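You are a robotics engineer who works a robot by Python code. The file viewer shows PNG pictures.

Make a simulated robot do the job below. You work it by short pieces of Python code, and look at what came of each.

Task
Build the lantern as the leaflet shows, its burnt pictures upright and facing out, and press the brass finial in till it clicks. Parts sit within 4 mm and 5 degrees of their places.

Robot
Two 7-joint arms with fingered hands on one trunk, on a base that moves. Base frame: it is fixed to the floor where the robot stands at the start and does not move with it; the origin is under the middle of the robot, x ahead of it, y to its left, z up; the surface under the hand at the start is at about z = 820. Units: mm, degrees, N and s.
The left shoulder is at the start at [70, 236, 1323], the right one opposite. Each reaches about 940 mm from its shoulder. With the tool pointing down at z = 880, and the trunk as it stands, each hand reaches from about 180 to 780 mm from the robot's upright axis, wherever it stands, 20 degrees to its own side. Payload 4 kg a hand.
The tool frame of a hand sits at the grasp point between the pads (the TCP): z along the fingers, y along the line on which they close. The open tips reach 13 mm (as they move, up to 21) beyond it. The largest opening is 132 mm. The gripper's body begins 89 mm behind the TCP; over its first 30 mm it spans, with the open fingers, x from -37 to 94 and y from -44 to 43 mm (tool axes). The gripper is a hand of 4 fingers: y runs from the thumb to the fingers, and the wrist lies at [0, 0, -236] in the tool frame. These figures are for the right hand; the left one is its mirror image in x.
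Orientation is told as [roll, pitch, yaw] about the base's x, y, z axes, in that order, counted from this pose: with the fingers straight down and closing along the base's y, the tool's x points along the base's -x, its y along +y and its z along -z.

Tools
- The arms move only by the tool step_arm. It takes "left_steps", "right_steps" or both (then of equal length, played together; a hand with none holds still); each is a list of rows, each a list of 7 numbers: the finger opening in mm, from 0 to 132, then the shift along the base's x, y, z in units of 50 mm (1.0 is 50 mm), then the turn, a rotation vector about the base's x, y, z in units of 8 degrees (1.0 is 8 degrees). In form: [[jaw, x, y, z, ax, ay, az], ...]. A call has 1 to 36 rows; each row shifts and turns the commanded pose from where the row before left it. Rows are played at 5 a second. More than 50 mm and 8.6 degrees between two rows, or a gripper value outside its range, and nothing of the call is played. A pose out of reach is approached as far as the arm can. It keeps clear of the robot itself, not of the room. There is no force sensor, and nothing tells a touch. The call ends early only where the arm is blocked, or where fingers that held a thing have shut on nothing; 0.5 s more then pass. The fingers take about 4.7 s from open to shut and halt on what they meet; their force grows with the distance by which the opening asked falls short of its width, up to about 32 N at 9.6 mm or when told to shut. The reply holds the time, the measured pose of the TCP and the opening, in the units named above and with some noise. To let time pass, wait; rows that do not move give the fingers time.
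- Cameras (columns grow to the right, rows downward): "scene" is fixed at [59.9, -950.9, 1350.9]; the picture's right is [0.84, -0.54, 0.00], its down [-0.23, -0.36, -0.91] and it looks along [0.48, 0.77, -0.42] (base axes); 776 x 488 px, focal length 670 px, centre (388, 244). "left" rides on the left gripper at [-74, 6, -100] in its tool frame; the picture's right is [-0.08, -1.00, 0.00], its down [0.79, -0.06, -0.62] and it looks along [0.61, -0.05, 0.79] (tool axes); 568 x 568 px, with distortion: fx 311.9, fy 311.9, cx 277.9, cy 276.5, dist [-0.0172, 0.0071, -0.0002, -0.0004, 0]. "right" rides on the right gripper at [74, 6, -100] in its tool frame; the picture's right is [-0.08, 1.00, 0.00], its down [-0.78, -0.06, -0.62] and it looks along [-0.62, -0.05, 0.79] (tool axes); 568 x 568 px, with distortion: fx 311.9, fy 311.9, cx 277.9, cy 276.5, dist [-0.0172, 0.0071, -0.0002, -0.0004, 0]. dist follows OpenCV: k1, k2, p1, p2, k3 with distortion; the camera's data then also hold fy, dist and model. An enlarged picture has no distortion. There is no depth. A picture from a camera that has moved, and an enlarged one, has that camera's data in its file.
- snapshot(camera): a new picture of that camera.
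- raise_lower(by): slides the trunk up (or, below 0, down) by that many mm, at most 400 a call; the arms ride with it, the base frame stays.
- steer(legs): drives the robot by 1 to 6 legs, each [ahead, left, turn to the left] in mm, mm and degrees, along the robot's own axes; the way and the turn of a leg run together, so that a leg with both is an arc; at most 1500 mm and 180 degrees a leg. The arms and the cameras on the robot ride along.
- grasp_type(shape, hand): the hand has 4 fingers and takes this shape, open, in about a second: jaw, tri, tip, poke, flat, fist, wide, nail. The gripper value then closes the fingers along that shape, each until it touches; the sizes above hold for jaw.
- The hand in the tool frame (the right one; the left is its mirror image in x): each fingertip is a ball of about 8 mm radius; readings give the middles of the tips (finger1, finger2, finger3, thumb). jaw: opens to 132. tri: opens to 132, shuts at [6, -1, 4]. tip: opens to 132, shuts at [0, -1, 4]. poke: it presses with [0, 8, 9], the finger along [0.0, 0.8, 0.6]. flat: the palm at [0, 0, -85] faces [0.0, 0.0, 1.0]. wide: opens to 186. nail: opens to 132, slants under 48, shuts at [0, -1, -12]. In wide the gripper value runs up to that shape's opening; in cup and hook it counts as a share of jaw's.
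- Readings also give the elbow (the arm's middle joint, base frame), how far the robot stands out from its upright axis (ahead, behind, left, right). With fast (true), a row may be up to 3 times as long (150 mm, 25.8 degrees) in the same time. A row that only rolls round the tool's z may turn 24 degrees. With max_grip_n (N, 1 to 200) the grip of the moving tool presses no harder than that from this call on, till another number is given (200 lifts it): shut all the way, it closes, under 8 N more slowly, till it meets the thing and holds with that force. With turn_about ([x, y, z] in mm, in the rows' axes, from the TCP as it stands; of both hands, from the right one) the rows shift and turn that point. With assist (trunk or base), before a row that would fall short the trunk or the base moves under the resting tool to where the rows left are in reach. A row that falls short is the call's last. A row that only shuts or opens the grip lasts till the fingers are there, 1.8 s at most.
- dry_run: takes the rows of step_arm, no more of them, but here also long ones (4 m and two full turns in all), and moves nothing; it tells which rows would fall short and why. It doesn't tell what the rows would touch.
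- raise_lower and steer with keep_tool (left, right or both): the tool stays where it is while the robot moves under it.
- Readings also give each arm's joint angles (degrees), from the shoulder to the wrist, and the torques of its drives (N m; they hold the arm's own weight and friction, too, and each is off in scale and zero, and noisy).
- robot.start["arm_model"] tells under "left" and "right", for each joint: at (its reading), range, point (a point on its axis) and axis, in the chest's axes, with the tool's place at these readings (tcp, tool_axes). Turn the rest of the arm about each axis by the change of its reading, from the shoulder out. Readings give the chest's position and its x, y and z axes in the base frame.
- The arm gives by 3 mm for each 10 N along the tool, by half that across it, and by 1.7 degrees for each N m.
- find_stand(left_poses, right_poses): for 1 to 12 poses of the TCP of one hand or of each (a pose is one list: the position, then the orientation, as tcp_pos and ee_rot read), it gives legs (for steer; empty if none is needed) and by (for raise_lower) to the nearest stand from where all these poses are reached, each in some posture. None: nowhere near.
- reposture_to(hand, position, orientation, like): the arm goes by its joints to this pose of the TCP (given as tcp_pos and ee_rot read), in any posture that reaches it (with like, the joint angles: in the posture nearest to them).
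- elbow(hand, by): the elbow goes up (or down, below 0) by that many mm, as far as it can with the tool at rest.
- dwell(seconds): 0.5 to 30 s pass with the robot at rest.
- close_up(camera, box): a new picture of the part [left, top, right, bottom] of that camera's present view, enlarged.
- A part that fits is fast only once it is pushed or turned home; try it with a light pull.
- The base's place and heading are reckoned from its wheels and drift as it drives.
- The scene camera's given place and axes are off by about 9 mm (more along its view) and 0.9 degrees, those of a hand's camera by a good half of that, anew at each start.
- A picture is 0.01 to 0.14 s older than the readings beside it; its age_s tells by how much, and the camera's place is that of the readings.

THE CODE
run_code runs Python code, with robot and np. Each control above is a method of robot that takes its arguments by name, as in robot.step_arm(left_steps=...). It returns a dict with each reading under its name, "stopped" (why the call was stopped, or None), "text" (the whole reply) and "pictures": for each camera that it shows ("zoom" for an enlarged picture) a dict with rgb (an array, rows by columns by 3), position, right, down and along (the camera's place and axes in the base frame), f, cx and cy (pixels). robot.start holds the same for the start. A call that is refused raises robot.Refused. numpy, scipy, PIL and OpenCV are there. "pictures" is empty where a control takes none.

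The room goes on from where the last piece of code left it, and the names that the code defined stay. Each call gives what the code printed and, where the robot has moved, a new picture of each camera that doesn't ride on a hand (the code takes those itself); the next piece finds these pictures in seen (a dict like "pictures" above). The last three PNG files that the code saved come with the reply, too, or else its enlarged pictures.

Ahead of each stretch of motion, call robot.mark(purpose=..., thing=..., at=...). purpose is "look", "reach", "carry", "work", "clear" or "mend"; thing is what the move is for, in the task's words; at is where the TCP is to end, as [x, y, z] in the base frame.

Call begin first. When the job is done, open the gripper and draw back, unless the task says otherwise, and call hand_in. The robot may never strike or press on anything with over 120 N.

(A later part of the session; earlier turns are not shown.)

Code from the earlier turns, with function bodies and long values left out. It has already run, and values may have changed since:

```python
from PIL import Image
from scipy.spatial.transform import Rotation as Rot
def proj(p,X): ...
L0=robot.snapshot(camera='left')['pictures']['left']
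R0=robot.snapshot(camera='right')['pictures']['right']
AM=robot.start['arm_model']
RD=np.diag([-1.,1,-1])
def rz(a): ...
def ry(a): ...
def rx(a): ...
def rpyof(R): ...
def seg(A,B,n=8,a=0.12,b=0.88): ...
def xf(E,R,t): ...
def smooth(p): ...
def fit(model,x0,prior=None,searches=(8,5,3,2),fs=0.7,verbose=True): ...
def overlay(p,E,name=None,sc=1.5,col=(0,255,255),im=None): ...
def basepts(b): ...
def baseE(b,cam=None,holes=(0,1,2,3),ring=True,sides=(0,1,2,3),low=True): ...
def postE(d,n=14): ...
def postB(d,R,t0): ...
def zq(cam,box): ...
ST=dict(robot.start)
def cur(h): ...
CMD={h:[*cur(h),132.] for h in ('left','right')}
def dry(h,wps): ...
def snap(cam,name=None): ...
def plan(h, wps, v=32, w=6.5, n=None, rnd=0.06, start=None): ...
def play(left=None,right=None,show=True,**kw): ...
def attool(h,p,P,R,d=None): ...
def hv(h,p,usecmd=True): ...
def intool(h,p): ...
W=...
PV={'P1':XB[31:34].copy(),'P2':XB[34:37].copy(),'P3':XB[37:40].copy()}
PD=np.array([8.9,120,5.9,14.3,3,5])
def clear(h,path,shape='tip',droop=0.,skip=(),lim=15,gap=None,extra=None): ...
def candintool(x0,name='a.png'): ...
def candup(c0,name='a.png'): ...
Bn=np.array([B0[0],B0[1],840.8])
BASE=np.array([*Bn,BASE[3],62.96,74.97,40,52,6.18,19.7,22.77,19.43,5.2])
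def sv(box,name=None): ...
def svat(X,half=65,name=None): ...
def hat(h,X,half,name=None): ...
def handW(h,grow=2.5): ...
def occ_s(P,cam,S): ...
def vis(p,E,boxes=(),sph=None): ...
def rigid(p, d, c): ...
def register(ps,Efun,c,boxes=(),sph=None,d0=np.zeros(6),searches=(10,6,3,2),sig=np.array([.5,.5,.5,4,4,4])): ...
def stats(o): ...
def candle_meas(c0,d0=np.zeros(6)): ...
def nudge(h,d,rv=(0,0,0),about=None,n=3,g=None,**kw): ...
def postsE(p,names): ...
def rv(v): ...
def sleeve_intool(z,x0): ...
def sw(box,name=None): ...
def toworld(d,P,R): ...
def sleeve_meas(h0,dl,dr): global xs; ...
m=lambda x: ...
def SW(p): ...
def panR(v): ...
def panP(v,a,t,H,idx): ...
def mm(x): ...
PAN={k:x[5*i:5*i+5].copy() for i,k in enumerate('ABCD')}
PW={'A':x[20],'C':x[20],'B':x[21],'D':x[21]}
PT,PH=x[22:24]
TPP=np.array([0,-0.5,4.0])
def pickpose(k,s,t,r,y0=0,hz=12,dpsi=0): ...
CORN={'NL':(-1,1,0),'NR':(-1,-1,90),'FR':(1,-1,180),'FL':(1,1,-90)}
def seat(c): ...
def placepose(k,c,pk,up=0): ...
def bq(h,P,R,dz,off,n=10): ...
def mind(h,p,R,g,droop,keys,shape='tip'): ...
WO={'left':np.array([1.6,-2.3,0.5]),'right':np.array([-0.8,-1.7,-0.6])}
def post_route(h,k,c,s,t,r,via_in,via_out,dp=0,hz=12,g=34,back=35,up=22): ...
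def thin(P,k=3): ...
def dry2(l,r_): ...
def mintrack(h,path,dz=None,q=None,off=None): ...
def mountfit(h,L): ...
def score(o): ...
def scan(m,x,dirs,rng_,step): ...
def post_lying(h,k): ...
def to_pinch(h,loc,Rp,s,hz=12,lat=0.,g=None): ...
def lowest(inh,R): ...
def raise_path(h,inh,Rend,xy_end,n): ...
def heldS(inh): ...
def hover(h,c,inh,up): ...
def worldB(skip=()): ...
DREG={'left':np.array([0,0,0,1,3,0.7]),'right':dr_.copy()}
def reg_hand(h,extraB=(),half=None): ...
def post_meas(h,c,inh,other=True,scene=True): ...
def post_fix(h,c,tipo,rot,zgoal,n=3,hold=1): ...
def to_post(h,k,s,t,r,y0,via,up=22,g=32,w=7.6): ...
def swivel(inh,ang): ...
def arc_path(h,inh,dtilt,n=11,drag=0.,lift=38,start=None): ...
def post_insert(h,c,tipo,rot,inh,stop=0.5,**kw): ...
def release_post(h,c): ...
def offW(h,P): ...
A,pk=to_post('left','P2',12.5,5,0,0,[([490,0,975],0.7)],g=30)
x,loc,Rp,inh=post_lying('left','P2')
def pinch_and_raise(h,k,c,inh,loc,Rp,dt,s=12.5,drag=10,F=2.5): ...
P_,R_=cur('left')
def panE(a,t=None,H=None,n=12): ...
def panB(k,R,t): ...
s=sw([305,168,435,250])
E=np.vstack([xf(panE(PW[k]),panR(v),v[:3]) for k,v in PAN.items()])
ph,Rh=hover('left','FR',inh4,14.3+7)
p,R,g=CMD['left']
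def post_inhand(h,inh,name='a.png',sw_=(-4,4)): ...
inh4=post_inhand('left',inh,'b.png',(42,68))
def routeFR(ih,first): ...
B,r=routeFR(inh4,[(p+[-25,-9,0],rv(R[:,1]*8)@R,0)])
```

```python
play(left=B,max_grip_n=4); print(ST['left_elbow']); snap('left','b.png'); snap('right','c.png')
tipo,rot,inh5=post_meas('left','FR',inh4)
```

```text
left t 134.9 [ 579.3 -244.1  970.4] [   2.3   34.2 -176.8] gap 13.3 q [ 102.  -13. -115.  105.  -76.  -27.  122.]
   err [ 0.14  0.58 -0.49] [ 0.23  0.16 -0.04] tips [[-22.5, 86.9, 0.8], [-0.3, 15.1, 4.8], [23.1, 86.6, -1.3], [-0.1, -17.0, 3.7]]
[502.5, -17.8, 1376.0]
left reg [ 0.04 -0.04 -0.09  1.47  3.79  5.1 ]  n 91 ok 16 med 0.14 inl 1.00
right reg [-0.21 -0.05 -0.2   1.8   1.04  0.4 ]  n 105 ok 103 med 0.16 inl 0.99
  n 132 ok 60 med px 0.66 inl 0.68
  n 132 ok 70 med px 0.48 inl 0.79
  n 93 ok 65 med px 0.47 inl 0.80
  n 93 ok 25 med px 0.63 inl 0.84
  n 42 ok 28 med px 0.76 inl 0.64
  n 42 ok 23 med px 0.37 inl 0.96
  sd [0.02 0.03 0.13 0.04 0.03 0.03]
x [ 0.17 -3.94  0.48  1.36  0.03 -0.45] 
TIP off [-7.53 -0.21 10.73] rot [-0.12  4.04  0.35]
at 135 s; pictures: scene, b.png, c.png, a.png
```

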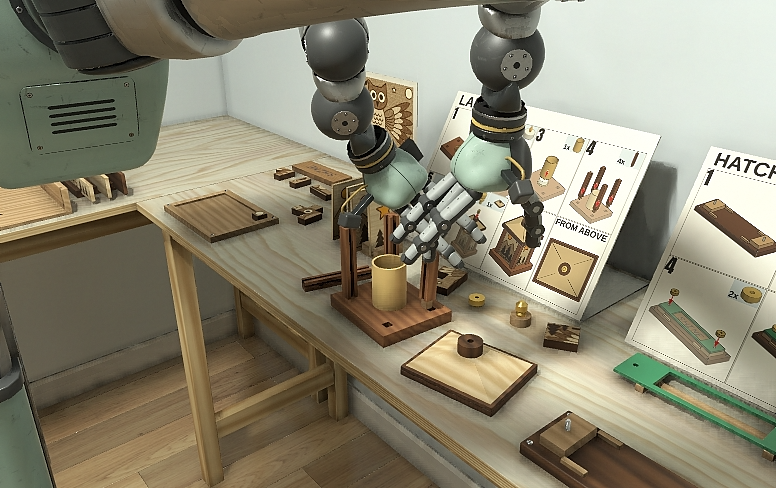

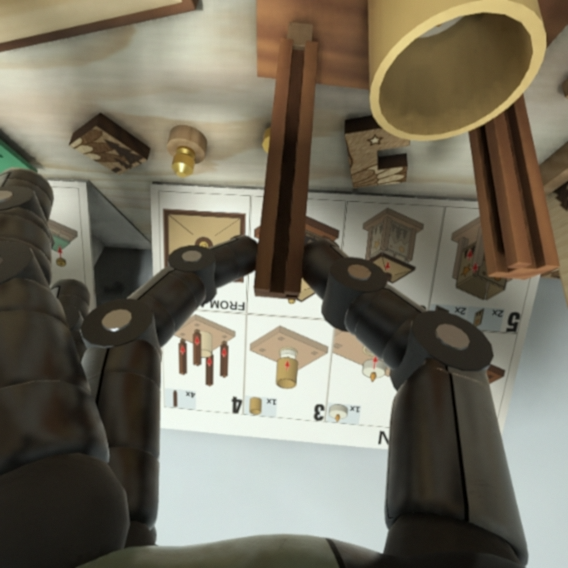

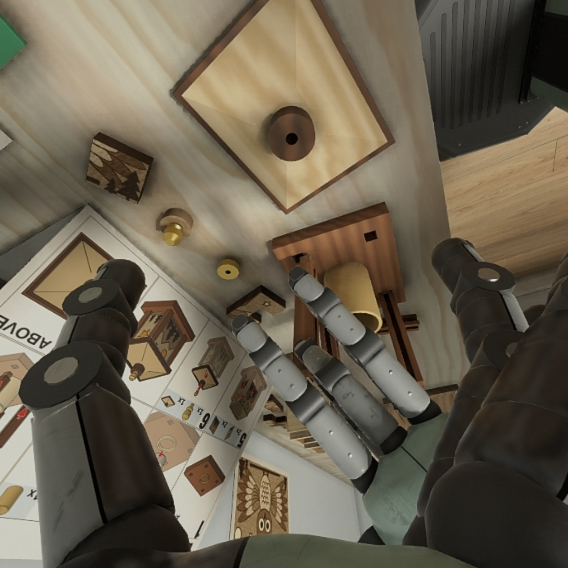

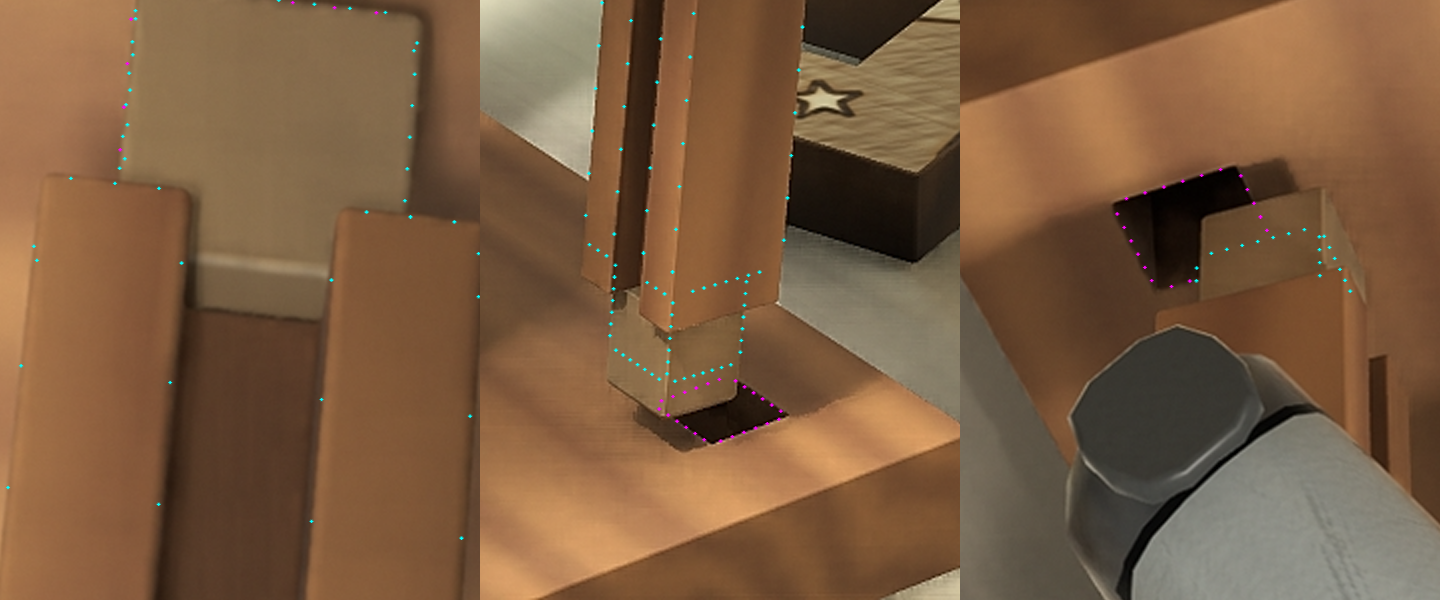

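```python
import inspect, time
DREG0={'left':np.array([0,0,0,1.4,3.3,0.85]),'right':DREG['right'].copy()}
DREG['left']=DREG0['left'].copy()
def reg_hand(h,extraB=(),half=None):
    full=attool(h,R0 if h=='right' else L0,*cur(h)); uv=proj(full,basepts(BASE)[:4]); lo=np.clip(uv.min(0)-12,0,568); hi=np.clip(uv.max(0)+12,0,568); s=min(568,max(hi-lo)); c=np.clip((lo+hi)/2,s/2,568-s/2)
    p=hv(h,zq(h,[c[0]-s/2,c[1]-s/2,c[0]+s/2,c[1]+s/2])); smooth(p)
    B=[(R,t,np.array(a)-2,np.array(b)+2) for R,t,a,b in worldB()+list(extraB)]
    E=baseE(BASE,p,ring=False); E=E[vis(rigid(p,DREG[h],Bn),E,B)]; m=lambda d:[(rigid(p,d,Bn),E)]
    d0=DREG0[h]
    if len(E)<35:
        print(h,'few base points',len(E),'keep',DREG[h]); return DREG[h],m(DREG[h])[0]
    d=scan(m,DREG[h],[np.r_[0,0,0,p['right']],np.r_[0,0,0,p['down']]]*2,3,0.25)
    d=fit(m,d,lambda d:(d-np.r_[0,0,0,d0[3:]])/[.3,.3,.3,3,3,3],searches=(5,3,2),verbose=False); DREG[h]=d; print(h,'reg',d,end=''); stats(m(d)); return d,m(d)[0]
tipo,rot,inh6=post_meas('left','FR',inh5)
```

```text
left reg [ 0.01 -0.   -0.06  0.75  3.24  0.51]  n 85 ok 13 med 0.11 inl 1.00
right reg [-0.2  -0.04 -0.2   1.79  1.1   0.32]  n 103 ok 103 med 0.15 inl 1.00
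  n 127 ok 47 med px 0.42 inl 0.77
  n 127 ok 67 med px 0.50 inl 0.81
  n 97 ok 95 med px 0.40 inl 0.91
  n 97 ok 32 med px 0.29 inl 0.88
  n 57 ok 43 med px 0.54 inl 0.84
  n 57 ok 23 med px 0.33 inl 1.00
  sd [0.02 0.02 0.12 0.04 0.03 0.02]
x [ 0.03 -0.11 -0.08  0.21  0.03 -0.03] 
TIP off [-8.24 -0.78  6.14] rot [-0.19  4.18  0.3 ]
at 135 s; pictures: a.png
```

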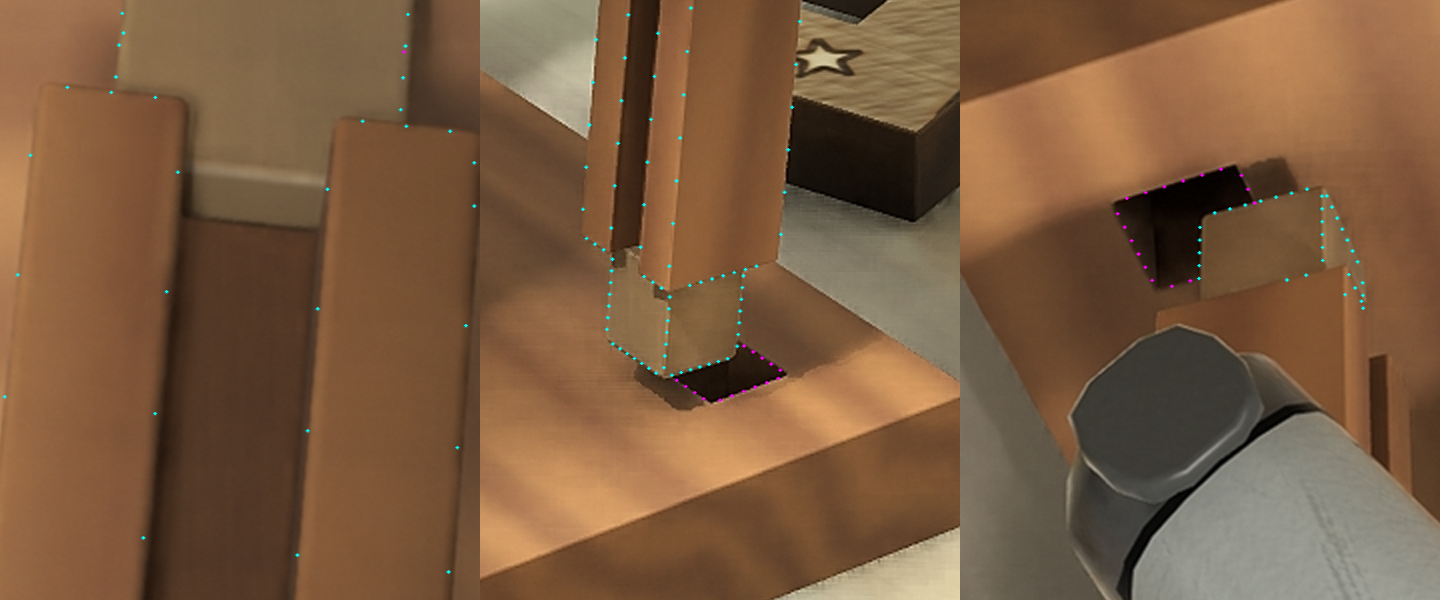

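```python
def fixpath(h,c,tipo,rot,zgoal,n=3):
    Rs,ts=seat(c); p,R,G=CMD[h]; about=ts+tipo+WO[h]; d=np.array([0,0,zgoal])-tipo; out=[]
    for s in np.linspace(0,1,n+1)[1:]:
        Q=rv(-np.array(rot)*s); out.append((about+Q@(p-about)+d*s,Q@R,G))
    return out
pth=fixpath('left','FR',tipo,rot*0.92,3.2)
pth2=pth+[(pth[-1][0]-[0,0,18],pth[-1][1],0)]
mintrack('left',pth2); dry('left',pth2)
clear('left',offW('left',pth2),gap=16,droop=.8)
print(AM['left']['rg'])
```

```text
margins [8, 7, 6, 6] [ 101.  -17. -120.  103.  -75.  -31.  125.]
every row is in reach
clearance: []
[[ -66.  170.]
 [ -23.  147.]
 [-147.  147.]
 [   2.  144.]
 [ -84.   84.]
 [-115.  115.]
 [-172.  172.]]
at 135 s; pictures: scene
```

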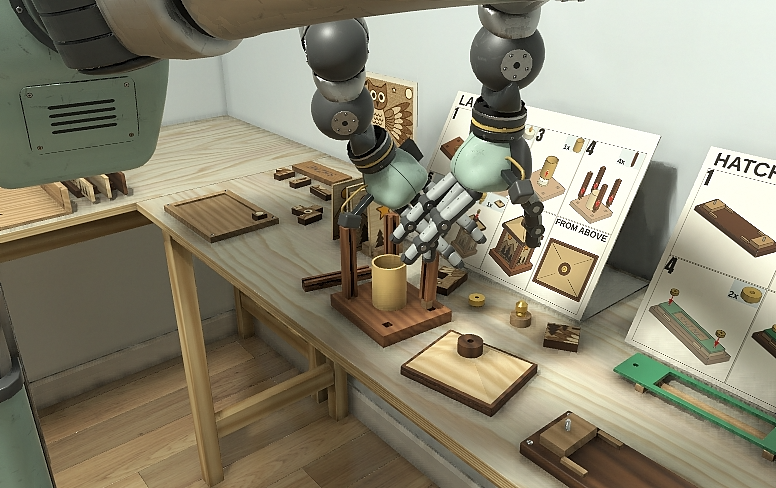

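```python
robot.mark(purpose='carry',thing='post to its hole in the base',at=[float(v) for v in pth2[-1][0]])
post_fix('left','FR',tipo,rot*0.92,3.4,n=4)
tipo,rot,inh7=post_meas('left','FR',inh6)
```

```text
left t 136.4 [ 580.  -243.6  968.8] [   2.6   37.9 -176.8] gap 13.3 q [ 104.  -17. -119.  106.  -75.  -28.  127.]
   err [0.97 0.67 0.75] [0.02 0.3  0.07] tips [[-22.5, 86.9, 0.8], [-0.3, 15.1, 4.8], [23.1, 86.6, -1.3], [-0.1, -17.0, 3.7]]
left reg [ 0.   -0.   -0.01  0.44  2.86  0.39]  n 92 ok 16 med 0.06 inl 1.00
right reg [-0.25 -0.04 -0.19  1.81  0.85  0.56]  n 95 ok 95 med 0.13 inl 1.00
  n 127 ok 46 med px 0.62 inl 0.59
  n 127 ok 63 med px 0.43 inl 0.87
  n 98 ok 98 med px 0.47 inl 0.89
  n 98 ok 33 med px 0.56 inl 0.97
  n 50 ok 39 med px 0.38 inl 0.87
  n 50 ok 28 med px 0.29 inl 1.00
  sd [0.02 0.02 0.12 0.04 0.03 0.02]
x [-0.1  -0.69  0.13  0.31  0.04 -0.12] 
TIP off [-1.39 -0.28  4.2 ] rot [-0.09  1.08  0.33]
at 136 s; pictures: scene, a.png
```

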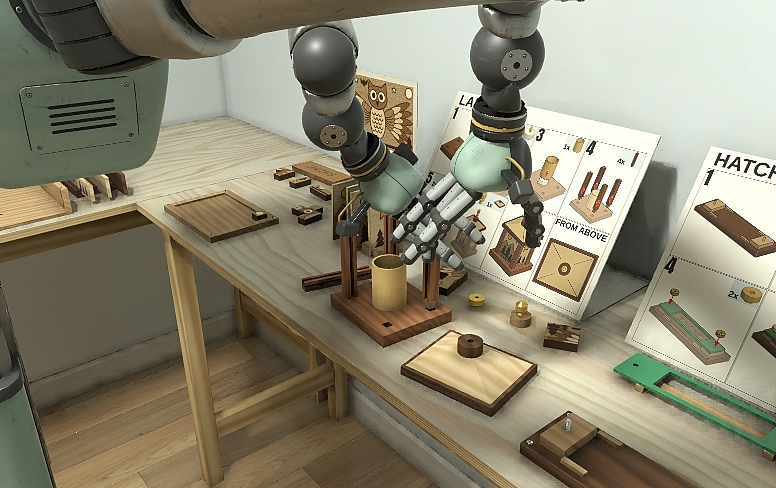

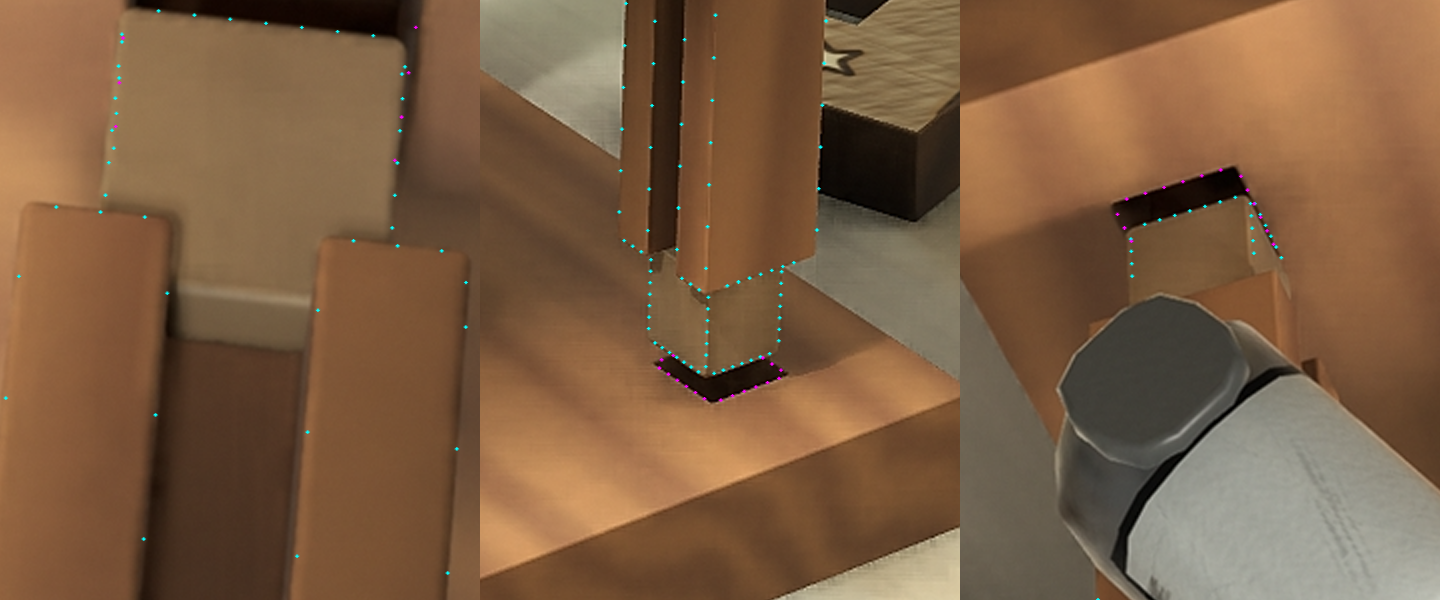

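```python
post_fix('left','FR',tipo,rot*[0,0.3,0.6],2.8,n=2)
tipo,rot,inh8=post_meas('left','FR',inh7)
```

```text
left t 137.0 [ 580.2 -242.6  965.2] [   2.6   38.  -176.8] gap 13.3 q [ 104.  -17. -119.  106.  -74.  -28.  127.]
   err [ 0.47  1.37 -1.42] [0.03 0.52 0.27] tips [[-22.5, 86.9, 0.8], [-0.3, 15.1, 4.8], [23.1, 86.6, -1.3], [-0.1, -17.0, 3.7]]
left reg [0.   0.01 0.03 0.79 3.01 0.31]  n 85 ok 9 med 0.05 inl 1.00
right reg [-0.27  0.   -0.18  1.82  0.93  0.44]  n 90 ok 90 med 0.13 inl 0.99
  n 131 ok 47 med px 0.56 inl 0.64
  n 131 ok 47 med px 0.45 inl 0.83
  n 98 ok 97 med px 0.33 inl 0.96
  n 98 ok 33 med px 0.25 inl 0.94
  n 47 ok 36 med px 0.22 inl 0.86
  n 47 ok 28 med px 0.18 inl 1.00
  sd [0.02 0.03 0.13 0.04 0.03 0.04]
x [ 0.13  0.1   0.13 -0.51  0.09  0.75] 
TIP off [-0.42  0.14  2.25] rot [-0.24  0.88  0.41]
at 137 s; pictures: scene, a.png
```

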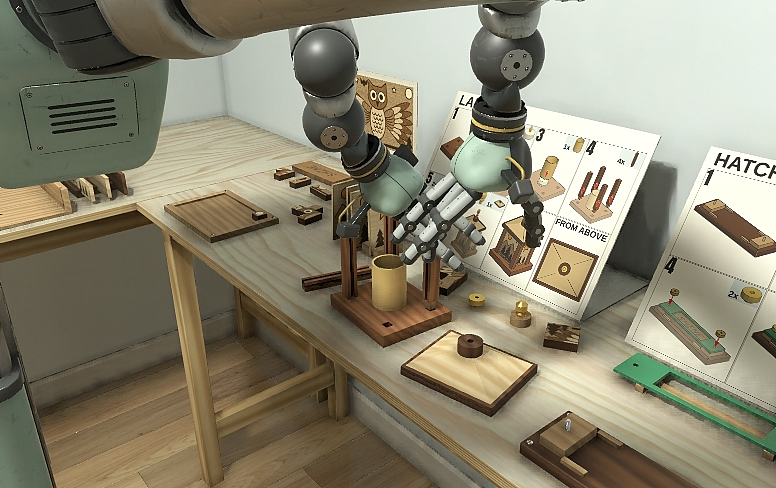

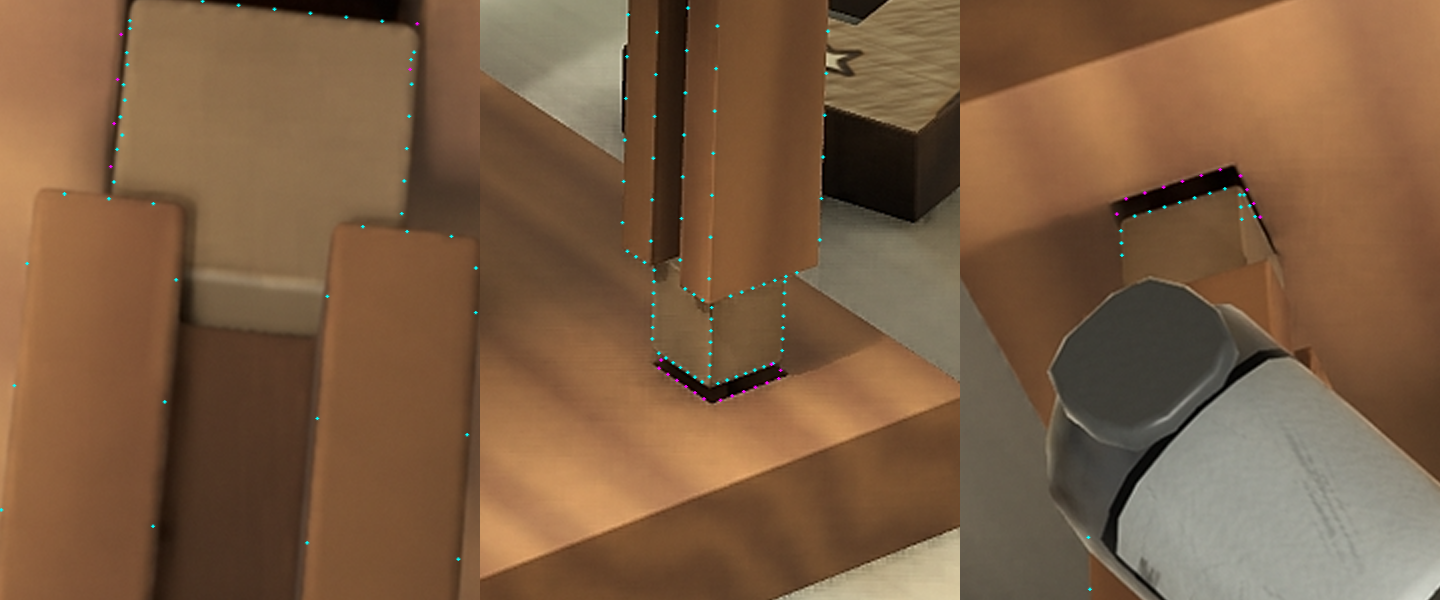

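```python
tipo,rot,inh9=post_insert('left','FR',tipo,rot,inh8)
```

```text
left t 138.0 [ 580.5 -243.2  960.7] [   2.5   37.9 -176.8] gap 13.3 q [ 103.  -17. -120.  105.  -74.  -29.  127.]
   err [ 0.35  0.91 -0.68] [0.1  0.63 0.33] tips [[-22.5, 86.9, 0.8], [-0.3, 15.1, 4.8], [23.1, 86.6, -1.3], [-0.1, -17.0, 3.7]]
left reg [0.   0.01 0.   1.03 2.64 0.56]  n 85 ok 10 med 0.07 inl 1.00
right reg [-0.28 -0.   -0.18  1.88  0.86  0.47]  n 90 ok 90 med 0.13 inl 0.99
  n 113 ok 32 med px 0.74 inl 0.62
  n 113 ok 68 med px 0.45 inl 0.85
  n 82 ok 80 med px 0.28 inl 0.90
  n 82 ok 37 med px 0.23 inl 0.95
  n 31 ok 22 med px 0.13 inl 1.00
  n 31 ok 28 med px 0.18 inl 1.00
  sd [0.02 0.03 0.13 0.04 0.03 0.03]
x [-0.17  0.2   0.08  0.07 -0.12 -0.61] 
TIP off [ 0.29  0.25 -3.14] rot [-0.03  0.7   0.49]
left t 139.3 [ 579.7 -243.6  949.8] [   2.3   38.2 -177.3] gap 13.4 q [ 102.  -18. -121.  104.  -74.  -30.  127.]
   err [1.02 0.58 0.09] [ 0.27  0.34 -0.04] tips [[-22.5, 86.9, 0.8], [-0.3, 15.1, 4.8], [23.1, 86.6, -1.3], [-0.1, -17.0, 3.7]]
left reg [-0.    0.02  0.06  0.73  3.24  0.16]  n 85 ok 13 med 0.09 inl 1.00
right reg [-0.26 -0.02 -0.19  1.83  0.8   0.62]  n 88 ok 88 med 0.13 inl 1.00
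  n 96 ok 20 med px 0.86 inl 0.60
  n 96 ok 59 med px 0.23 inl 0.90
  n 62 ok 62 med px 0.24 inl 0.94
  n 62 ok 45 med px 0.21 inl 0.93
  n 35 ok 35 med px 0.26 inl 0.91
  n 35 ok 35 med px 0.16 inl 1.00
  sd [0.02 0.05 0.13 0.05 0.03 0.04]
x [ 0.22  0.38 -0.26 -0.48 -0.05  0.07] 
TIP off [ -0.06   0.18 -14.46] rot [-0.08  0.11  0.05]
at 139 s; pictures: scene, a.png
```

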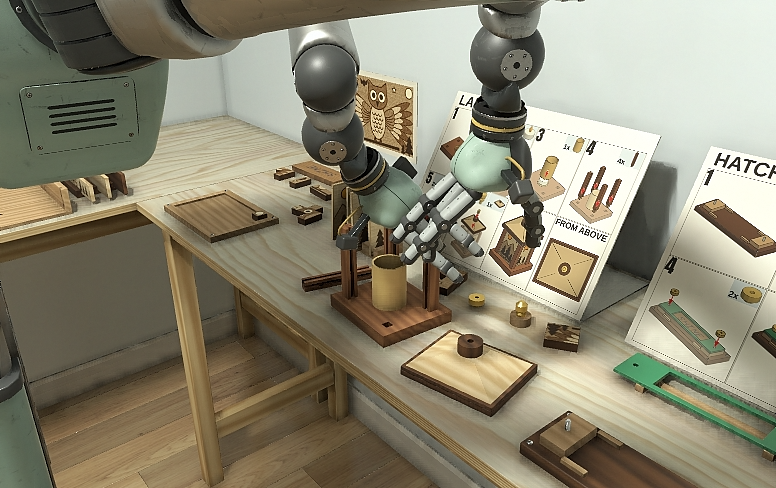

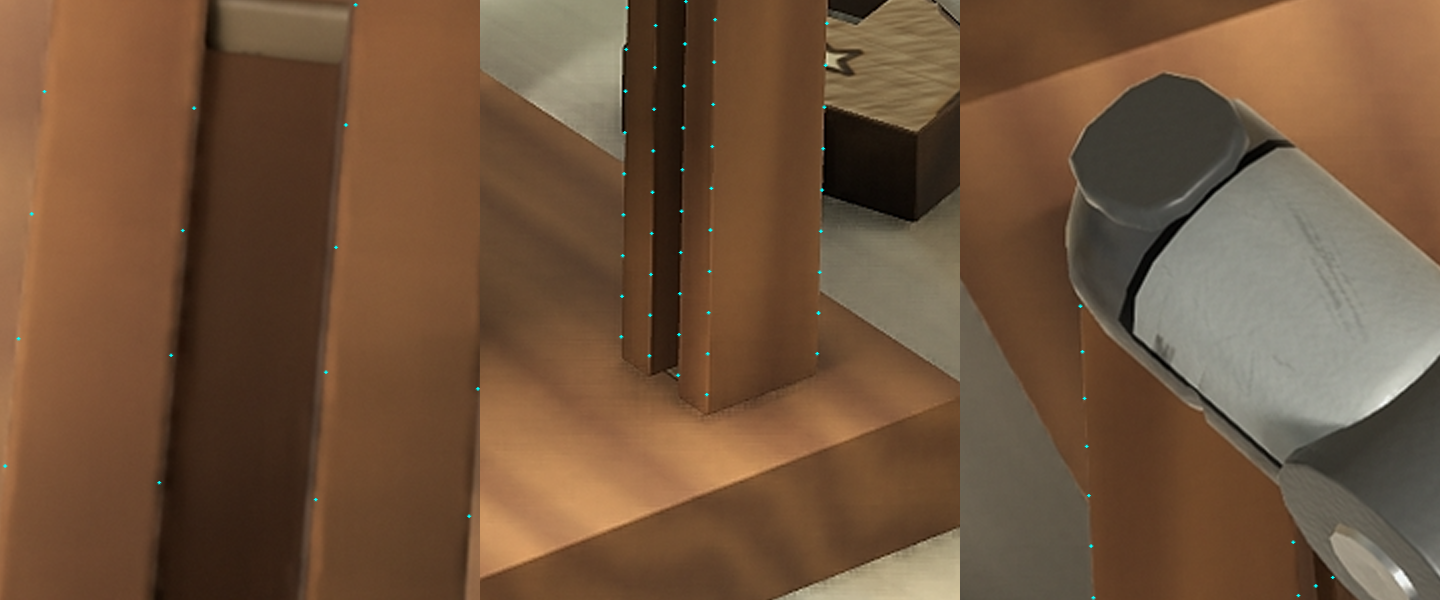

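```python
print(rpyof(pk[1]),pk[0],PV,CORN,PD,TPP)
for k,v in W.items(): print(k,np.round(Rot.from_matrix(v[0]).as_euler('xyz',degrees=True),1),np.round(v[1],1),v[2],v[3])
_=sw([270,200,470,350],'a.png')
```

```text
[ 0.   -5.   19.69] [448.28  33.66 836.98] {'P1': array([524.35, 161.31, -13.82]), 'P2': array([549.99,  69.53,  19.69]), 'P3': array([583.37, -65.54,  -8.65]), 'P4': array([727.65, 164.28,   4.2 ])} {'NL': (-1, 1, 0), 'NR': (-1, -1, 90), 'FR': (1, -1, 180), 'FL': (1, 1, -90)} [  8.9 120.    5.9  14.3   3.    5. ] [ 0.  -0.5  4. ]
table [0. 0. 7.] [390.    0.  821.7] (0, -1500, -25) (600, 900, 0)
base [0.  0.  2.3] [ 544.7 -189.9  821.7] (-63, -75, 0) (63, 75, 20)
roof [ 0.  0. 17.] [ 549.5 -380.   821.7] (-59, -70, 0) (59, 70, 16)
roof2 [ 0.  0. 17.] [ 549.5 -380.   821.7] (-38, -45, 0) (38, 45, 27)
knob [ 0.  0. 17.] [ 549.5 -380.   821.7] (-17, -17, 0) (17, 17, 53)
hbase [0. 0. 7.] [ 572.  -690.   821.7] (-47, -165, 0) (47, 165, 14)
hblock [0. 0. 7.] [ 549.8 -558.1  821.7] (-31, -21, 0) (31, 21, 27)
screw [0. 0. 0.] [ 549.8 -558.1  821.7] (-4, -4, 0) (4, 4, np.float64(41.68557336593403))
green [0. 0. 7.] [ 750.  -622.   821.7] (-32, -125, 0) (32, 125, 25)
puzA [ 0.  0. 45.] [ 712.  -390.   821.7] (-24, -24, 0) (24, 24, 16)
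fin [0. 0. 0.] [ 689.  -320.   821.7] (-16, -16, 0) (16, 16, 42)
nut [0. 0. 0.] [ 677.  -243.   821.7] (-13, -13, 0) (13, 13, 14)
puzB [ 0.  0. 20.] [ 675.  -160.   821.7] (-38, -26, 0) (38, 26, 16)
leaf [ 0. 20.  7.] [ 745.  -180.   821.7] (0, -200, 0) (10, 200, 300)
leaf2 [ 0. 20.  7.] [ 812.  -640.   821.7] (0, -200, 0) (10, 200, 300)
P3 [ -8.6 -90.    0. ] [583.4 -65.5 829.9] (-9, -9, -15) (9, 9, 120)
panA [-2.5  0.   7.1] [651.9  -7.  829.9] (np.float64(-35.17302151070182), -2, 0) (np.float64(35.17302151070182), 2, np.float64(112.937966730278))
panB [-2.9  0.   7.3] [647.7  25.9 829.9] (np.float64(-47.169013034278315), -2, 0) (np.float64(47.169013034278315), 2, np.float64(112.937966730278))
panC [1.  0.  6.7] [643.4  60.3 830. ] (np.float64(-35.17302151070182), -2, 0) (np.float64(35.17302151070182), 2, np.float64(112.937966730278))
panD [0.1 0.  6.9] [639.5  92.4 829.7] (np.float64(-47.169013034278315), -2, 0) (np.float64(47.169013034278315), 2, np.float64(112.937966730278))
rackb [0.  0.  7.1] [645.6  42.9 821. ] (-30, -68, 0) (30, 68, 24)
sleeve [0. 0. 0.] [ 544.7 -189.9  821. ] (-26.5, -11, 0) (26.5, 11, 90)
sleeve2 [ 0.  0. 45.] [ 544.7 -189.9  821. ] (-26.5, -11, 0) (26.5, 11, 90)
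sleeve3 [ 0.  0. 90.] [ 544.7 -189.9  821. ] (-26.5, -11, 0) (26.5, 11, 90)
sleeve4 [  0.   0. 135.] [ 544.7 -189.9  821. ] (-26.5, -11, 0) (26.5, 11, 90)
owl1 [ 0.  0. 14.] [612. 241. 821.] (-13, -37, 0) (13, 37, 15)
owl2 [ 0.  0. 10.] [634. 248. 821.] (-13, -12, 0) (13, 12, 15)
owl3 [ 0.  0. 10.] [592. 216. 821.] (-13, -12, 0) (13, 12, 15)
owl4 [ 0.  0. 10.] [709. 223. 821.] (-36, -12, 0) (36, 12, 15)
owl5 [ 0.  0. 10.] [728. 250. 821.] (-12, -13, 0) (12, 13, 15)
owl6 [0. 0. 0.] [772. 165. 821.] (-12, -35, 0) (12, 35, 15)
owl7 [0. 0. 3.] [694. 334. 821.] (-12, -35, 0) (12, 35, 15)
tray [0.  0.  6.6] [396.  221.3 821. ] (0, 0, 0) (152, 225, 7.5)
trayR [0.  0.  6.6] [396.  221.3 821. ] (0, 0, 0) (152, 19, 13)
trayN [0.  0.  6.6] [396.  221.3 821. ] (0, 0, 0) (19, 225, 13)
trayF [0.  0.  6.6] [396.  221.3 821. ] (133, 0, 0) (152, 225, 13)
trayP [0. 0. 7.] [511. 262. 821.] (-13, -11, 0) (13, 11, 22)
postNL [0.  0.  2.3] [ 502.7 -139.5  840.8] (-9, -9, 0) (9, 9, 120)
postFL [  0.    0.  -87.7] [ 582.6 -136.4  840.8] (-9, -9, 0) (9, 9, 120)
at 139 s; pictures: a.png
```

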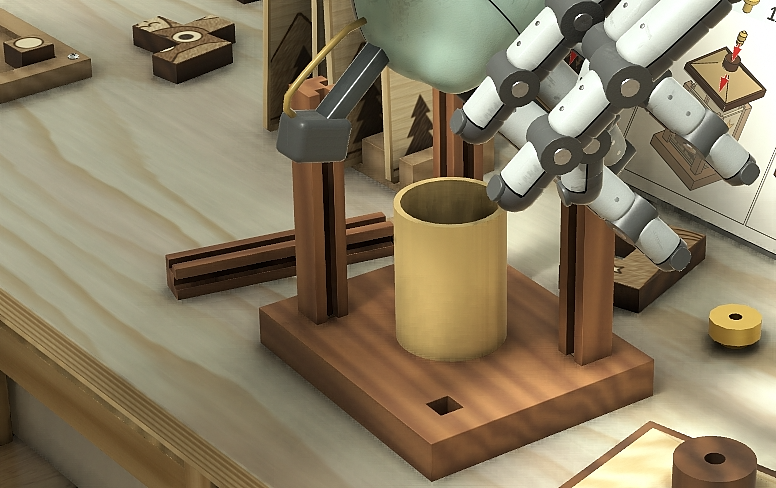

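```python
Rs_,ts_=seat('FR'); W['postFR']=(Rs_,ts_,(-9,-9,0),(9,9,120))
for t in (5,12,18,25):
    for r in (0,-8):
        pth,pk=to_post('left','P3',12.5,t,r,0,[([545,-190,1030],0.35),([490,-80,1000],0.9)])
        print(t,r,len(pth),rpyof(pth[len(pth)//2][1]))
        full=pth+[(pk[0]+WO['left'],pk[1],21)]
        mintrack('left',full); clear('left',offW('left',full[3:]),skip=('P3',))
```

```text
5 0 28 [ 20.54  10.19 -76.2 ]
   margins [6, 6, 5, 4, 3, 3, 3, -2, -21, -41, -61, -81, -101, -121, -140, -159, -178, -195, -86, -85, -82, -78, -64, -44, -23, 0, 4, 5, 9] [  -6.   11.  -33.  121.   15. -106.  101.]
clearance: [(('table', 'th'), (2.6, 25)), (('table', 'f2'), (2.8, 25))]
5 -8 29 [ 16.3    8.38 -80.88]
   margins [6, 6, 6, 5, 5, 5, 5, 1, -7, -24, -43, -61, -80, -98, -116, -133, -150, -166, -181, -190, -78, -75, -70, -55, -35, -15, 2, 5, 7, 10] [ -10.    5.  -25.  121.   26. -105.   83.]
clearance: [(('table', 'f2'), (0.2, 26)), (('table', 'f3'), (2.5, 26)), (('table', 'th'), (5.3, 26)), (('table', 'f1'), (6.4, 26))]
12 0 28 [ 23.44   5.94 -77.05]
   margins [6, 6, 6, 5, 5, 4, 3, -5, -25, -45, -65, -86, -105, -125, -143, -159, -170, -175, -62, -60, -57, -52, -38, -18, 1, 7, 11, 13, 17] [ -7.  18. -39. 124.  20. -98. 103.]
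clearance: [(('table', 'th'), (2.6, 25)), (('table', 'f2'), (2.8, 25)), (('table', 'f3'), (13.7, 25))]
12 -8 29 [ 19.39   4.31 -81.33]
   margins [6, 6, 6, 6, 6, 6, 7, 0, -10, -29, -47, -66, -84, -102, -119, -134, -148, -159, -165, -166, -52, -49, -43, -28, -8, 4, 10, 13, 15, 19] [-14.   7. -28. 125.  31. -96.  81.]
clearance: [(('table', 'f3'), (-0.5, 26)), (('table', 'f2'), (0.2, 26)), (('table', 'th'), (5.3, 26)), (('table', 'f1'), (8.9, 26))]
18 0 28 [ 25.99   2.39 -78.07]
   margins [6, 6, 6, 6, 5, 6, 3, -7, -27, -47, -67, -87, -106, -123, -138, -149, -154, -154, -41, -39, -35, -30, -17, 1, 8, 12, 13, 15, 17] [ -6.  24. -45. 127.  24. -91. 107.]
clearance: [(('table', 'th'), (2.6, 25)), (('table', 'f2'), (2.8, 25)), (('table', 'f3'), (10.9, 25))]
18 -8 29 [ 22.11   0.9  -82.02]
   margins [6, 6, 6, 6, 6, 7, 6, 0, -13, -31, -50, -68, -85, -101, -116, -129, -138, -144, -146, -144, -30, -26, -20, -6, 5, 8, 11, 13, 14, 17] [-18.   7. -28. 127.  33. -88.  78.]
clearance: [(('table', 'f3'), (-3.2, 26)), (('table', 'f2'), (0.2, 26)), (('table', 'th'), (5.3, 26)), (('table', 'f1'), (10.8, 26))]
25 0 28 [ 29.07  -1.61 -79.62]
   margins [6, 6, 6, 6, 7, 7, 2, -9, -28, -48, -67, -85, -102, -115, -126, -132, -133, -20, -18, -15, -11, -5, 3, 5, 7, 9, 11, 13, 16] [ -1.  34. -57. 128.  30. -83. 115.]
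clearance: [(('table', 'th'), (2.6, 25)), (('table', 'f2'), (2.9, 25)), (('table', 'f3'), (7.7, 25))]
25 -8 29 [ 25.38  -2.97 -83.21]
   margins [6, 6, 7, 7, 7, 8, 6, 0, -15, -33, -50, -67, -83, -97, -108, -117, -122, -124, -122, -9, -5, 0, 2, 2, 4, 6, 9, 11, 12, 15] [-26.   3. -24. 129.  27. -76.  77.]
clearance: [(('table', 'f3'), (-6.5, 26)), (('table', 'f2'), (0.2, 26)), (('table', 'th'), (5.3, 26)), (('table', 'f1'), (12.7, 26))]
at 139 s; pictures: none, as the robot has not moved
```

```python
def RPY(r,p,y): return rz(y)@ry(p)@rx(r)@RD
print(rpyof(RPY(3,30,120)))
for t in (5,10,15,20):
    for r in (0,6):
        pth,pk=to_post('left','P3',12.5,t,r,0,[([555,-200,1025],RPY(0,18,125)),([490,-70,1000],RPY(0,-t*0.5,20))])
        print(t,r,len(pth),rpyof(pth[len(pth)//2][1]))
        full=pth+[(pk[0]+WO['left'],pk[1],21)]
        mintrack('left',full); clear('left',offW('left',full[3:]),skip=('P3',))
```

```text
[  3.  30. 120.]
5 0 30 [-4.97  9.78 80.92]
   margins [6, 8, 11, 16, 20, 23, 25, 26, 27, 27, 27, 27, 27, 26, 26, 25, 24, 24, 23, 22, 21, 20, 19, 17, 17, 18, 19, 21, 22, 22, 22] [  85.   24. -121.  118.  -62.  -24.  -98.]
clearance: [(('table', 'th'), (2.6, 27)), (('table', 'f2'), (2.8, 27)), (('postNL', 'th'), (14.8, 23))]
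5 6 30 [-4.97  9.79 80.93]
   margins [6, 8, 11, 16, 20, 23, 25, 26, 27, 27, 27, 27, 27, 26, 26, 25, 24, 24, 23, 22, 21, 20, 19, 18, 17, 18, 20, 21, 21, 20, 20] [  89.   15. -125.  116.  -64.  -21.  -90.]
clearance: [(('table', 'th'), (0.5, 27)), (('table', 'f2'), (4.8, 27)), (('postNL', 'th'), (11.7, 23))]
10 0 30 [-5.57  8.77 80.88]
   margins [6, 8, 11, 16, 20, 23, 25, 26, 27, 27, 27, 27, 26, 26, 26, 25, 24, 23, 22, 21, 20, 19, 18, 16, 15, 15, 16, 18, 19, 20, 22] [  84.   24. -121.  121.  -62.  -32.  -96.]
clearance: [(('table', 'th'), (2.6, 27)), (('table', 'f2'), (2.8, 27)), (('table', 'f3'), (14.6, 27))]
10 6 30 [-5.56  8.77 80.89]
   margins [6, 8, 11, 16, 20, 23, 25, 26, 27, 27, 27, 27, 26, 26, 26, 25, 24, 23, 22, 21, 20, 19, 18, 16, 16, 16, 18, 19, 20, 19, 19] [  88.   14. -126.  119.  -65.  -28.  -86.]
clearance: [(('table', 'th'), (0.5, 27)), (('table', 'f2'), (4.8, 27)), (('postNL', 'th'), (13.2, 23))]
15 0 30 [-6.16  7.75 80.86]
   margins [6, 8, 11, 16, 20, 23, 25, 26, 27, 27, 27, 26, 26, 26, 25, 25, 24, 23, 22, 21, 19, 18, 17, 15, 14, 14, 14, 15, 17, 18, 21] [  82.   24. -122.  123.  -62.  -39.  -94.]
clearance: [(('table', 'th'), (2.6, 27)), (('table', 'f2'), (2.8, 27)), (('table', 'f3'), (12.3, 27))]
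15 6 30 [-6.16  7.75 80.87]
   margins [6, 8, 11, 16, 20, 23, 25, 26, 27, 27, 27, 26, 26, 26, 25, 25, 24, 23, 22, 21, 19, 18, 17, 15, 14, 14, 15, 17, 19, 18, 18] [  88.   13. -128.  122.  -66.  -35.  -82.]
clearance: [(('table', 'th'), (0.5, 27)), (('table', 'f2'), (4.8, 27)), (('postNL', 'th'), (14.9, 23))]
20 0 30 [-6.76  6.73 80.85]
   margins [6, 8, 11, 16, 20, 23, 25, 26, 27, 27, 27, 26, 26, 25, 25, 25, 24, 23, 21, 20, 19, 17, 16, 14, 12, 12, 12, 13, 15, 16, 19] [  81.   24. -123.  125.  -63.  -47.  -92.]
clearance: [(('table', 'th'), (2.6, 27)), (('table', 'f2'), (2.8, 27)), (('table', 'f3'), (10.0, 27))]
20 6 30 [-6.76  6.73 80.86]
   margins [6, 8, 11, 16, 20, 23, 25, 26, 27, 27, 27, 26, 26, 25, 25, 25, 24, 23, 21, 20, 19, 17, 16, 14, 13, 13, 14, 15, 16, 16, 17] [  87.   11. -130.  123.  -67.  -42.  -77.]
clearance: [(('table', 'th'), (0.5, 27)), (('table', 'f2'), (4.8, 27))]
at 139 s; pictures: none, as the robot has not moved
```

```python
pth,pk=to_post('left','P3',12.5,15,0,0,[([555,-200,1025],RPY(0,18,125)),([490,-70,1000],RPY(0,-7,20))])
clear('left',offW('left',pth[:4]),gap=30)
assert 'every row' in dry('left',pth)['text']
release_post('left','FR')
print(ST['left_finger_gap'])
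pth,pk=to_post('left','P3',12.5,15,0,0,[([555,-200,1025],RPY(0,18,125)),([490,-70,1000],RPY(0,-7,20))])
robot.mark(purpose='reach',thing='post',at=[float(v) for v in pk[0]+WO['left']])
play(left=pth)
x,loc,Rp,inh=post_lying('left','P3')
_=sw([270,170,470,320],'a.png')
```

```text
clearance: [(('postFR', 'f2'), (6.3, 0)), (('postFR', 'th'), (6.7, 0))]
every row is in reach
27.6
left t 147.5 [474.3 -49.3 858.6] [  0.2 -14.9  -8.5] gap 29.4 q [  91.   20. -128.  128.  -59.  -36.  -87.]
   err [0.15 3.23 0.54] [0.21 0.07 0.2 ] tips [[-23.1, 101.5, -11.5], [-0.1, 24.1, 5.7], [22.8, 101.7, -12.1], [0.2, -24.7, 4.1]]
  n 131 ok 49 med px 0.36 inl 0.82
  n 131 ok 33 med px 0.45 inl 0.94
  sd [0.11 0.04 0.25 0.03]
post [582.6  -69.88 830.05  -8.68] vs [ 1.23 -0.54  0.95 -0.04] pinch: height 33.26 left 2.06 from end 10.91
at 147 s; pictures: scene, b.png, a.png
```

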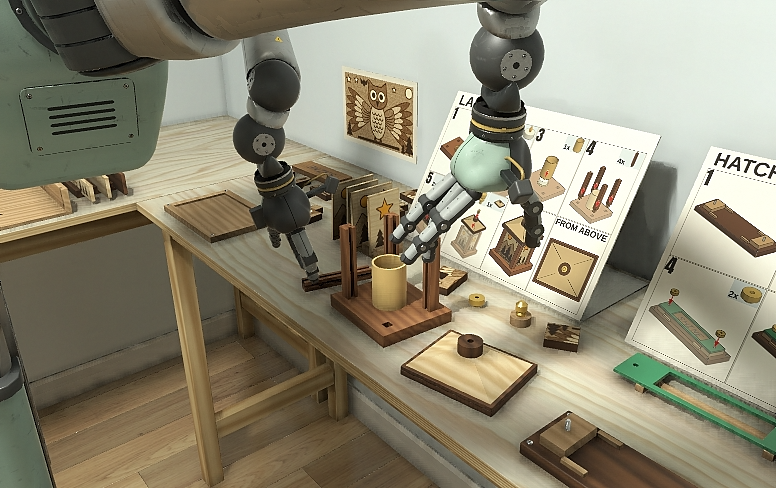

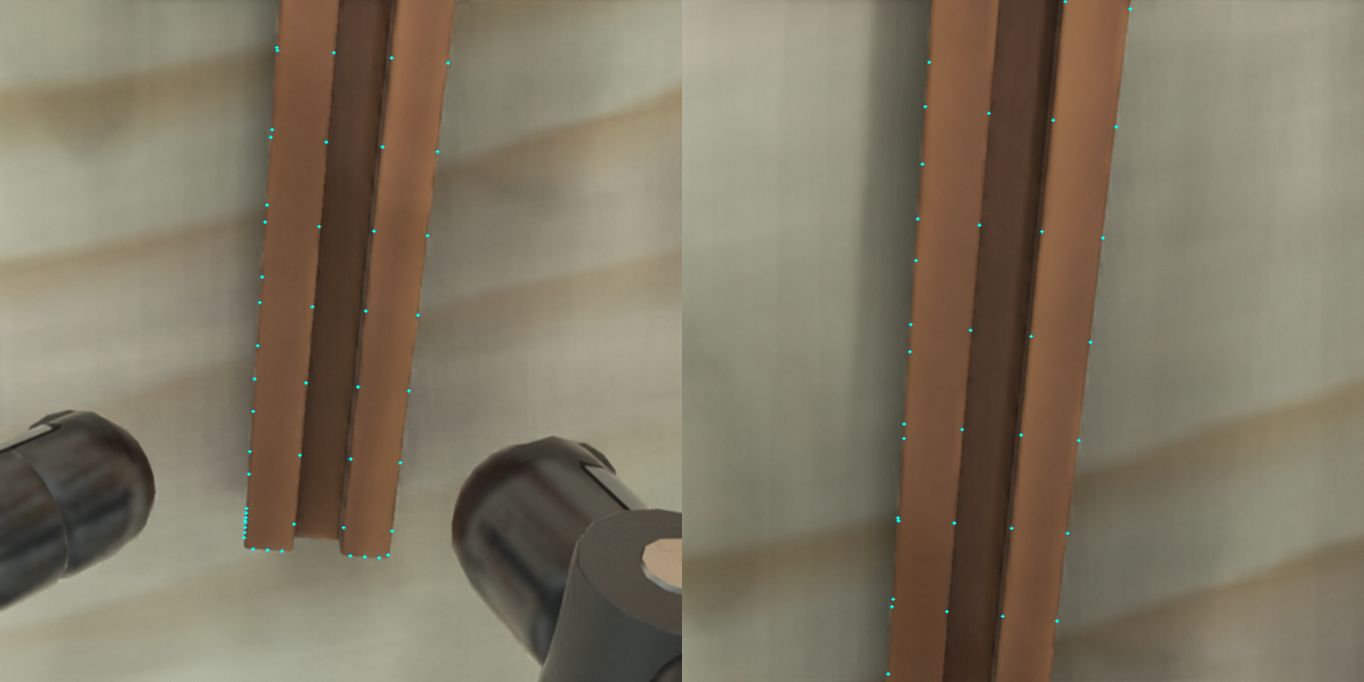

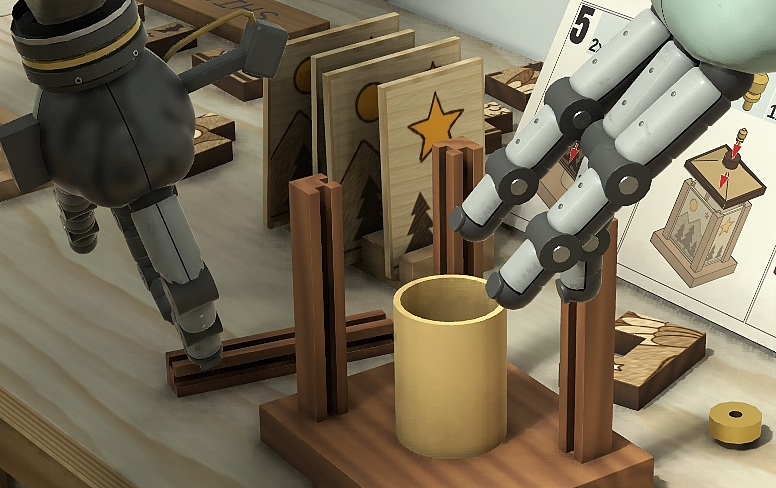

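```python
pth=to_pinch('left',loc*[1,0.5,1],Rp,12.5)
clear('left',offW('left',pth),skip=('P3',))
play(left=pth+[pth[-1]])
x,loc,Rp,inh=post_lying('left','P3')
```

```text
clearance: [(('table', 'th'), (3.3, 3)), (('table', 'f2'), (3.6, 3)), (('table', 'f3'), (13.1, 3))]
left t 148.7 [477.5 -51.3 836.6] [  0.1 -14.9  -8.4] gap 29.4 q [  87.   21. -127.  124.  -58.  -38.  -91.]
   err [ 1.94  2.49 -0.2 ] [0.11 0.08 0.27] tips [[-23.1, 101.5, -11.5], [-0.1, 24.1, 5.7], [22.8, 101.7, -12.1], [0.2, -24.7, 4.1]]
  n 108 ok 36 med px 0.25 inl 0.81
  n 108 ok 24 med px 0.26 inl 0.92
  sd [0.11 0.03 0.2  0.03]
post [582.43 -68.94 829.84  -8.67] vs [ 1.05  0.4   0.74 -0.03] pinch: height 11.91 left -0.08 from end 13.5
at 149 s; pictures: scene, b.png
```

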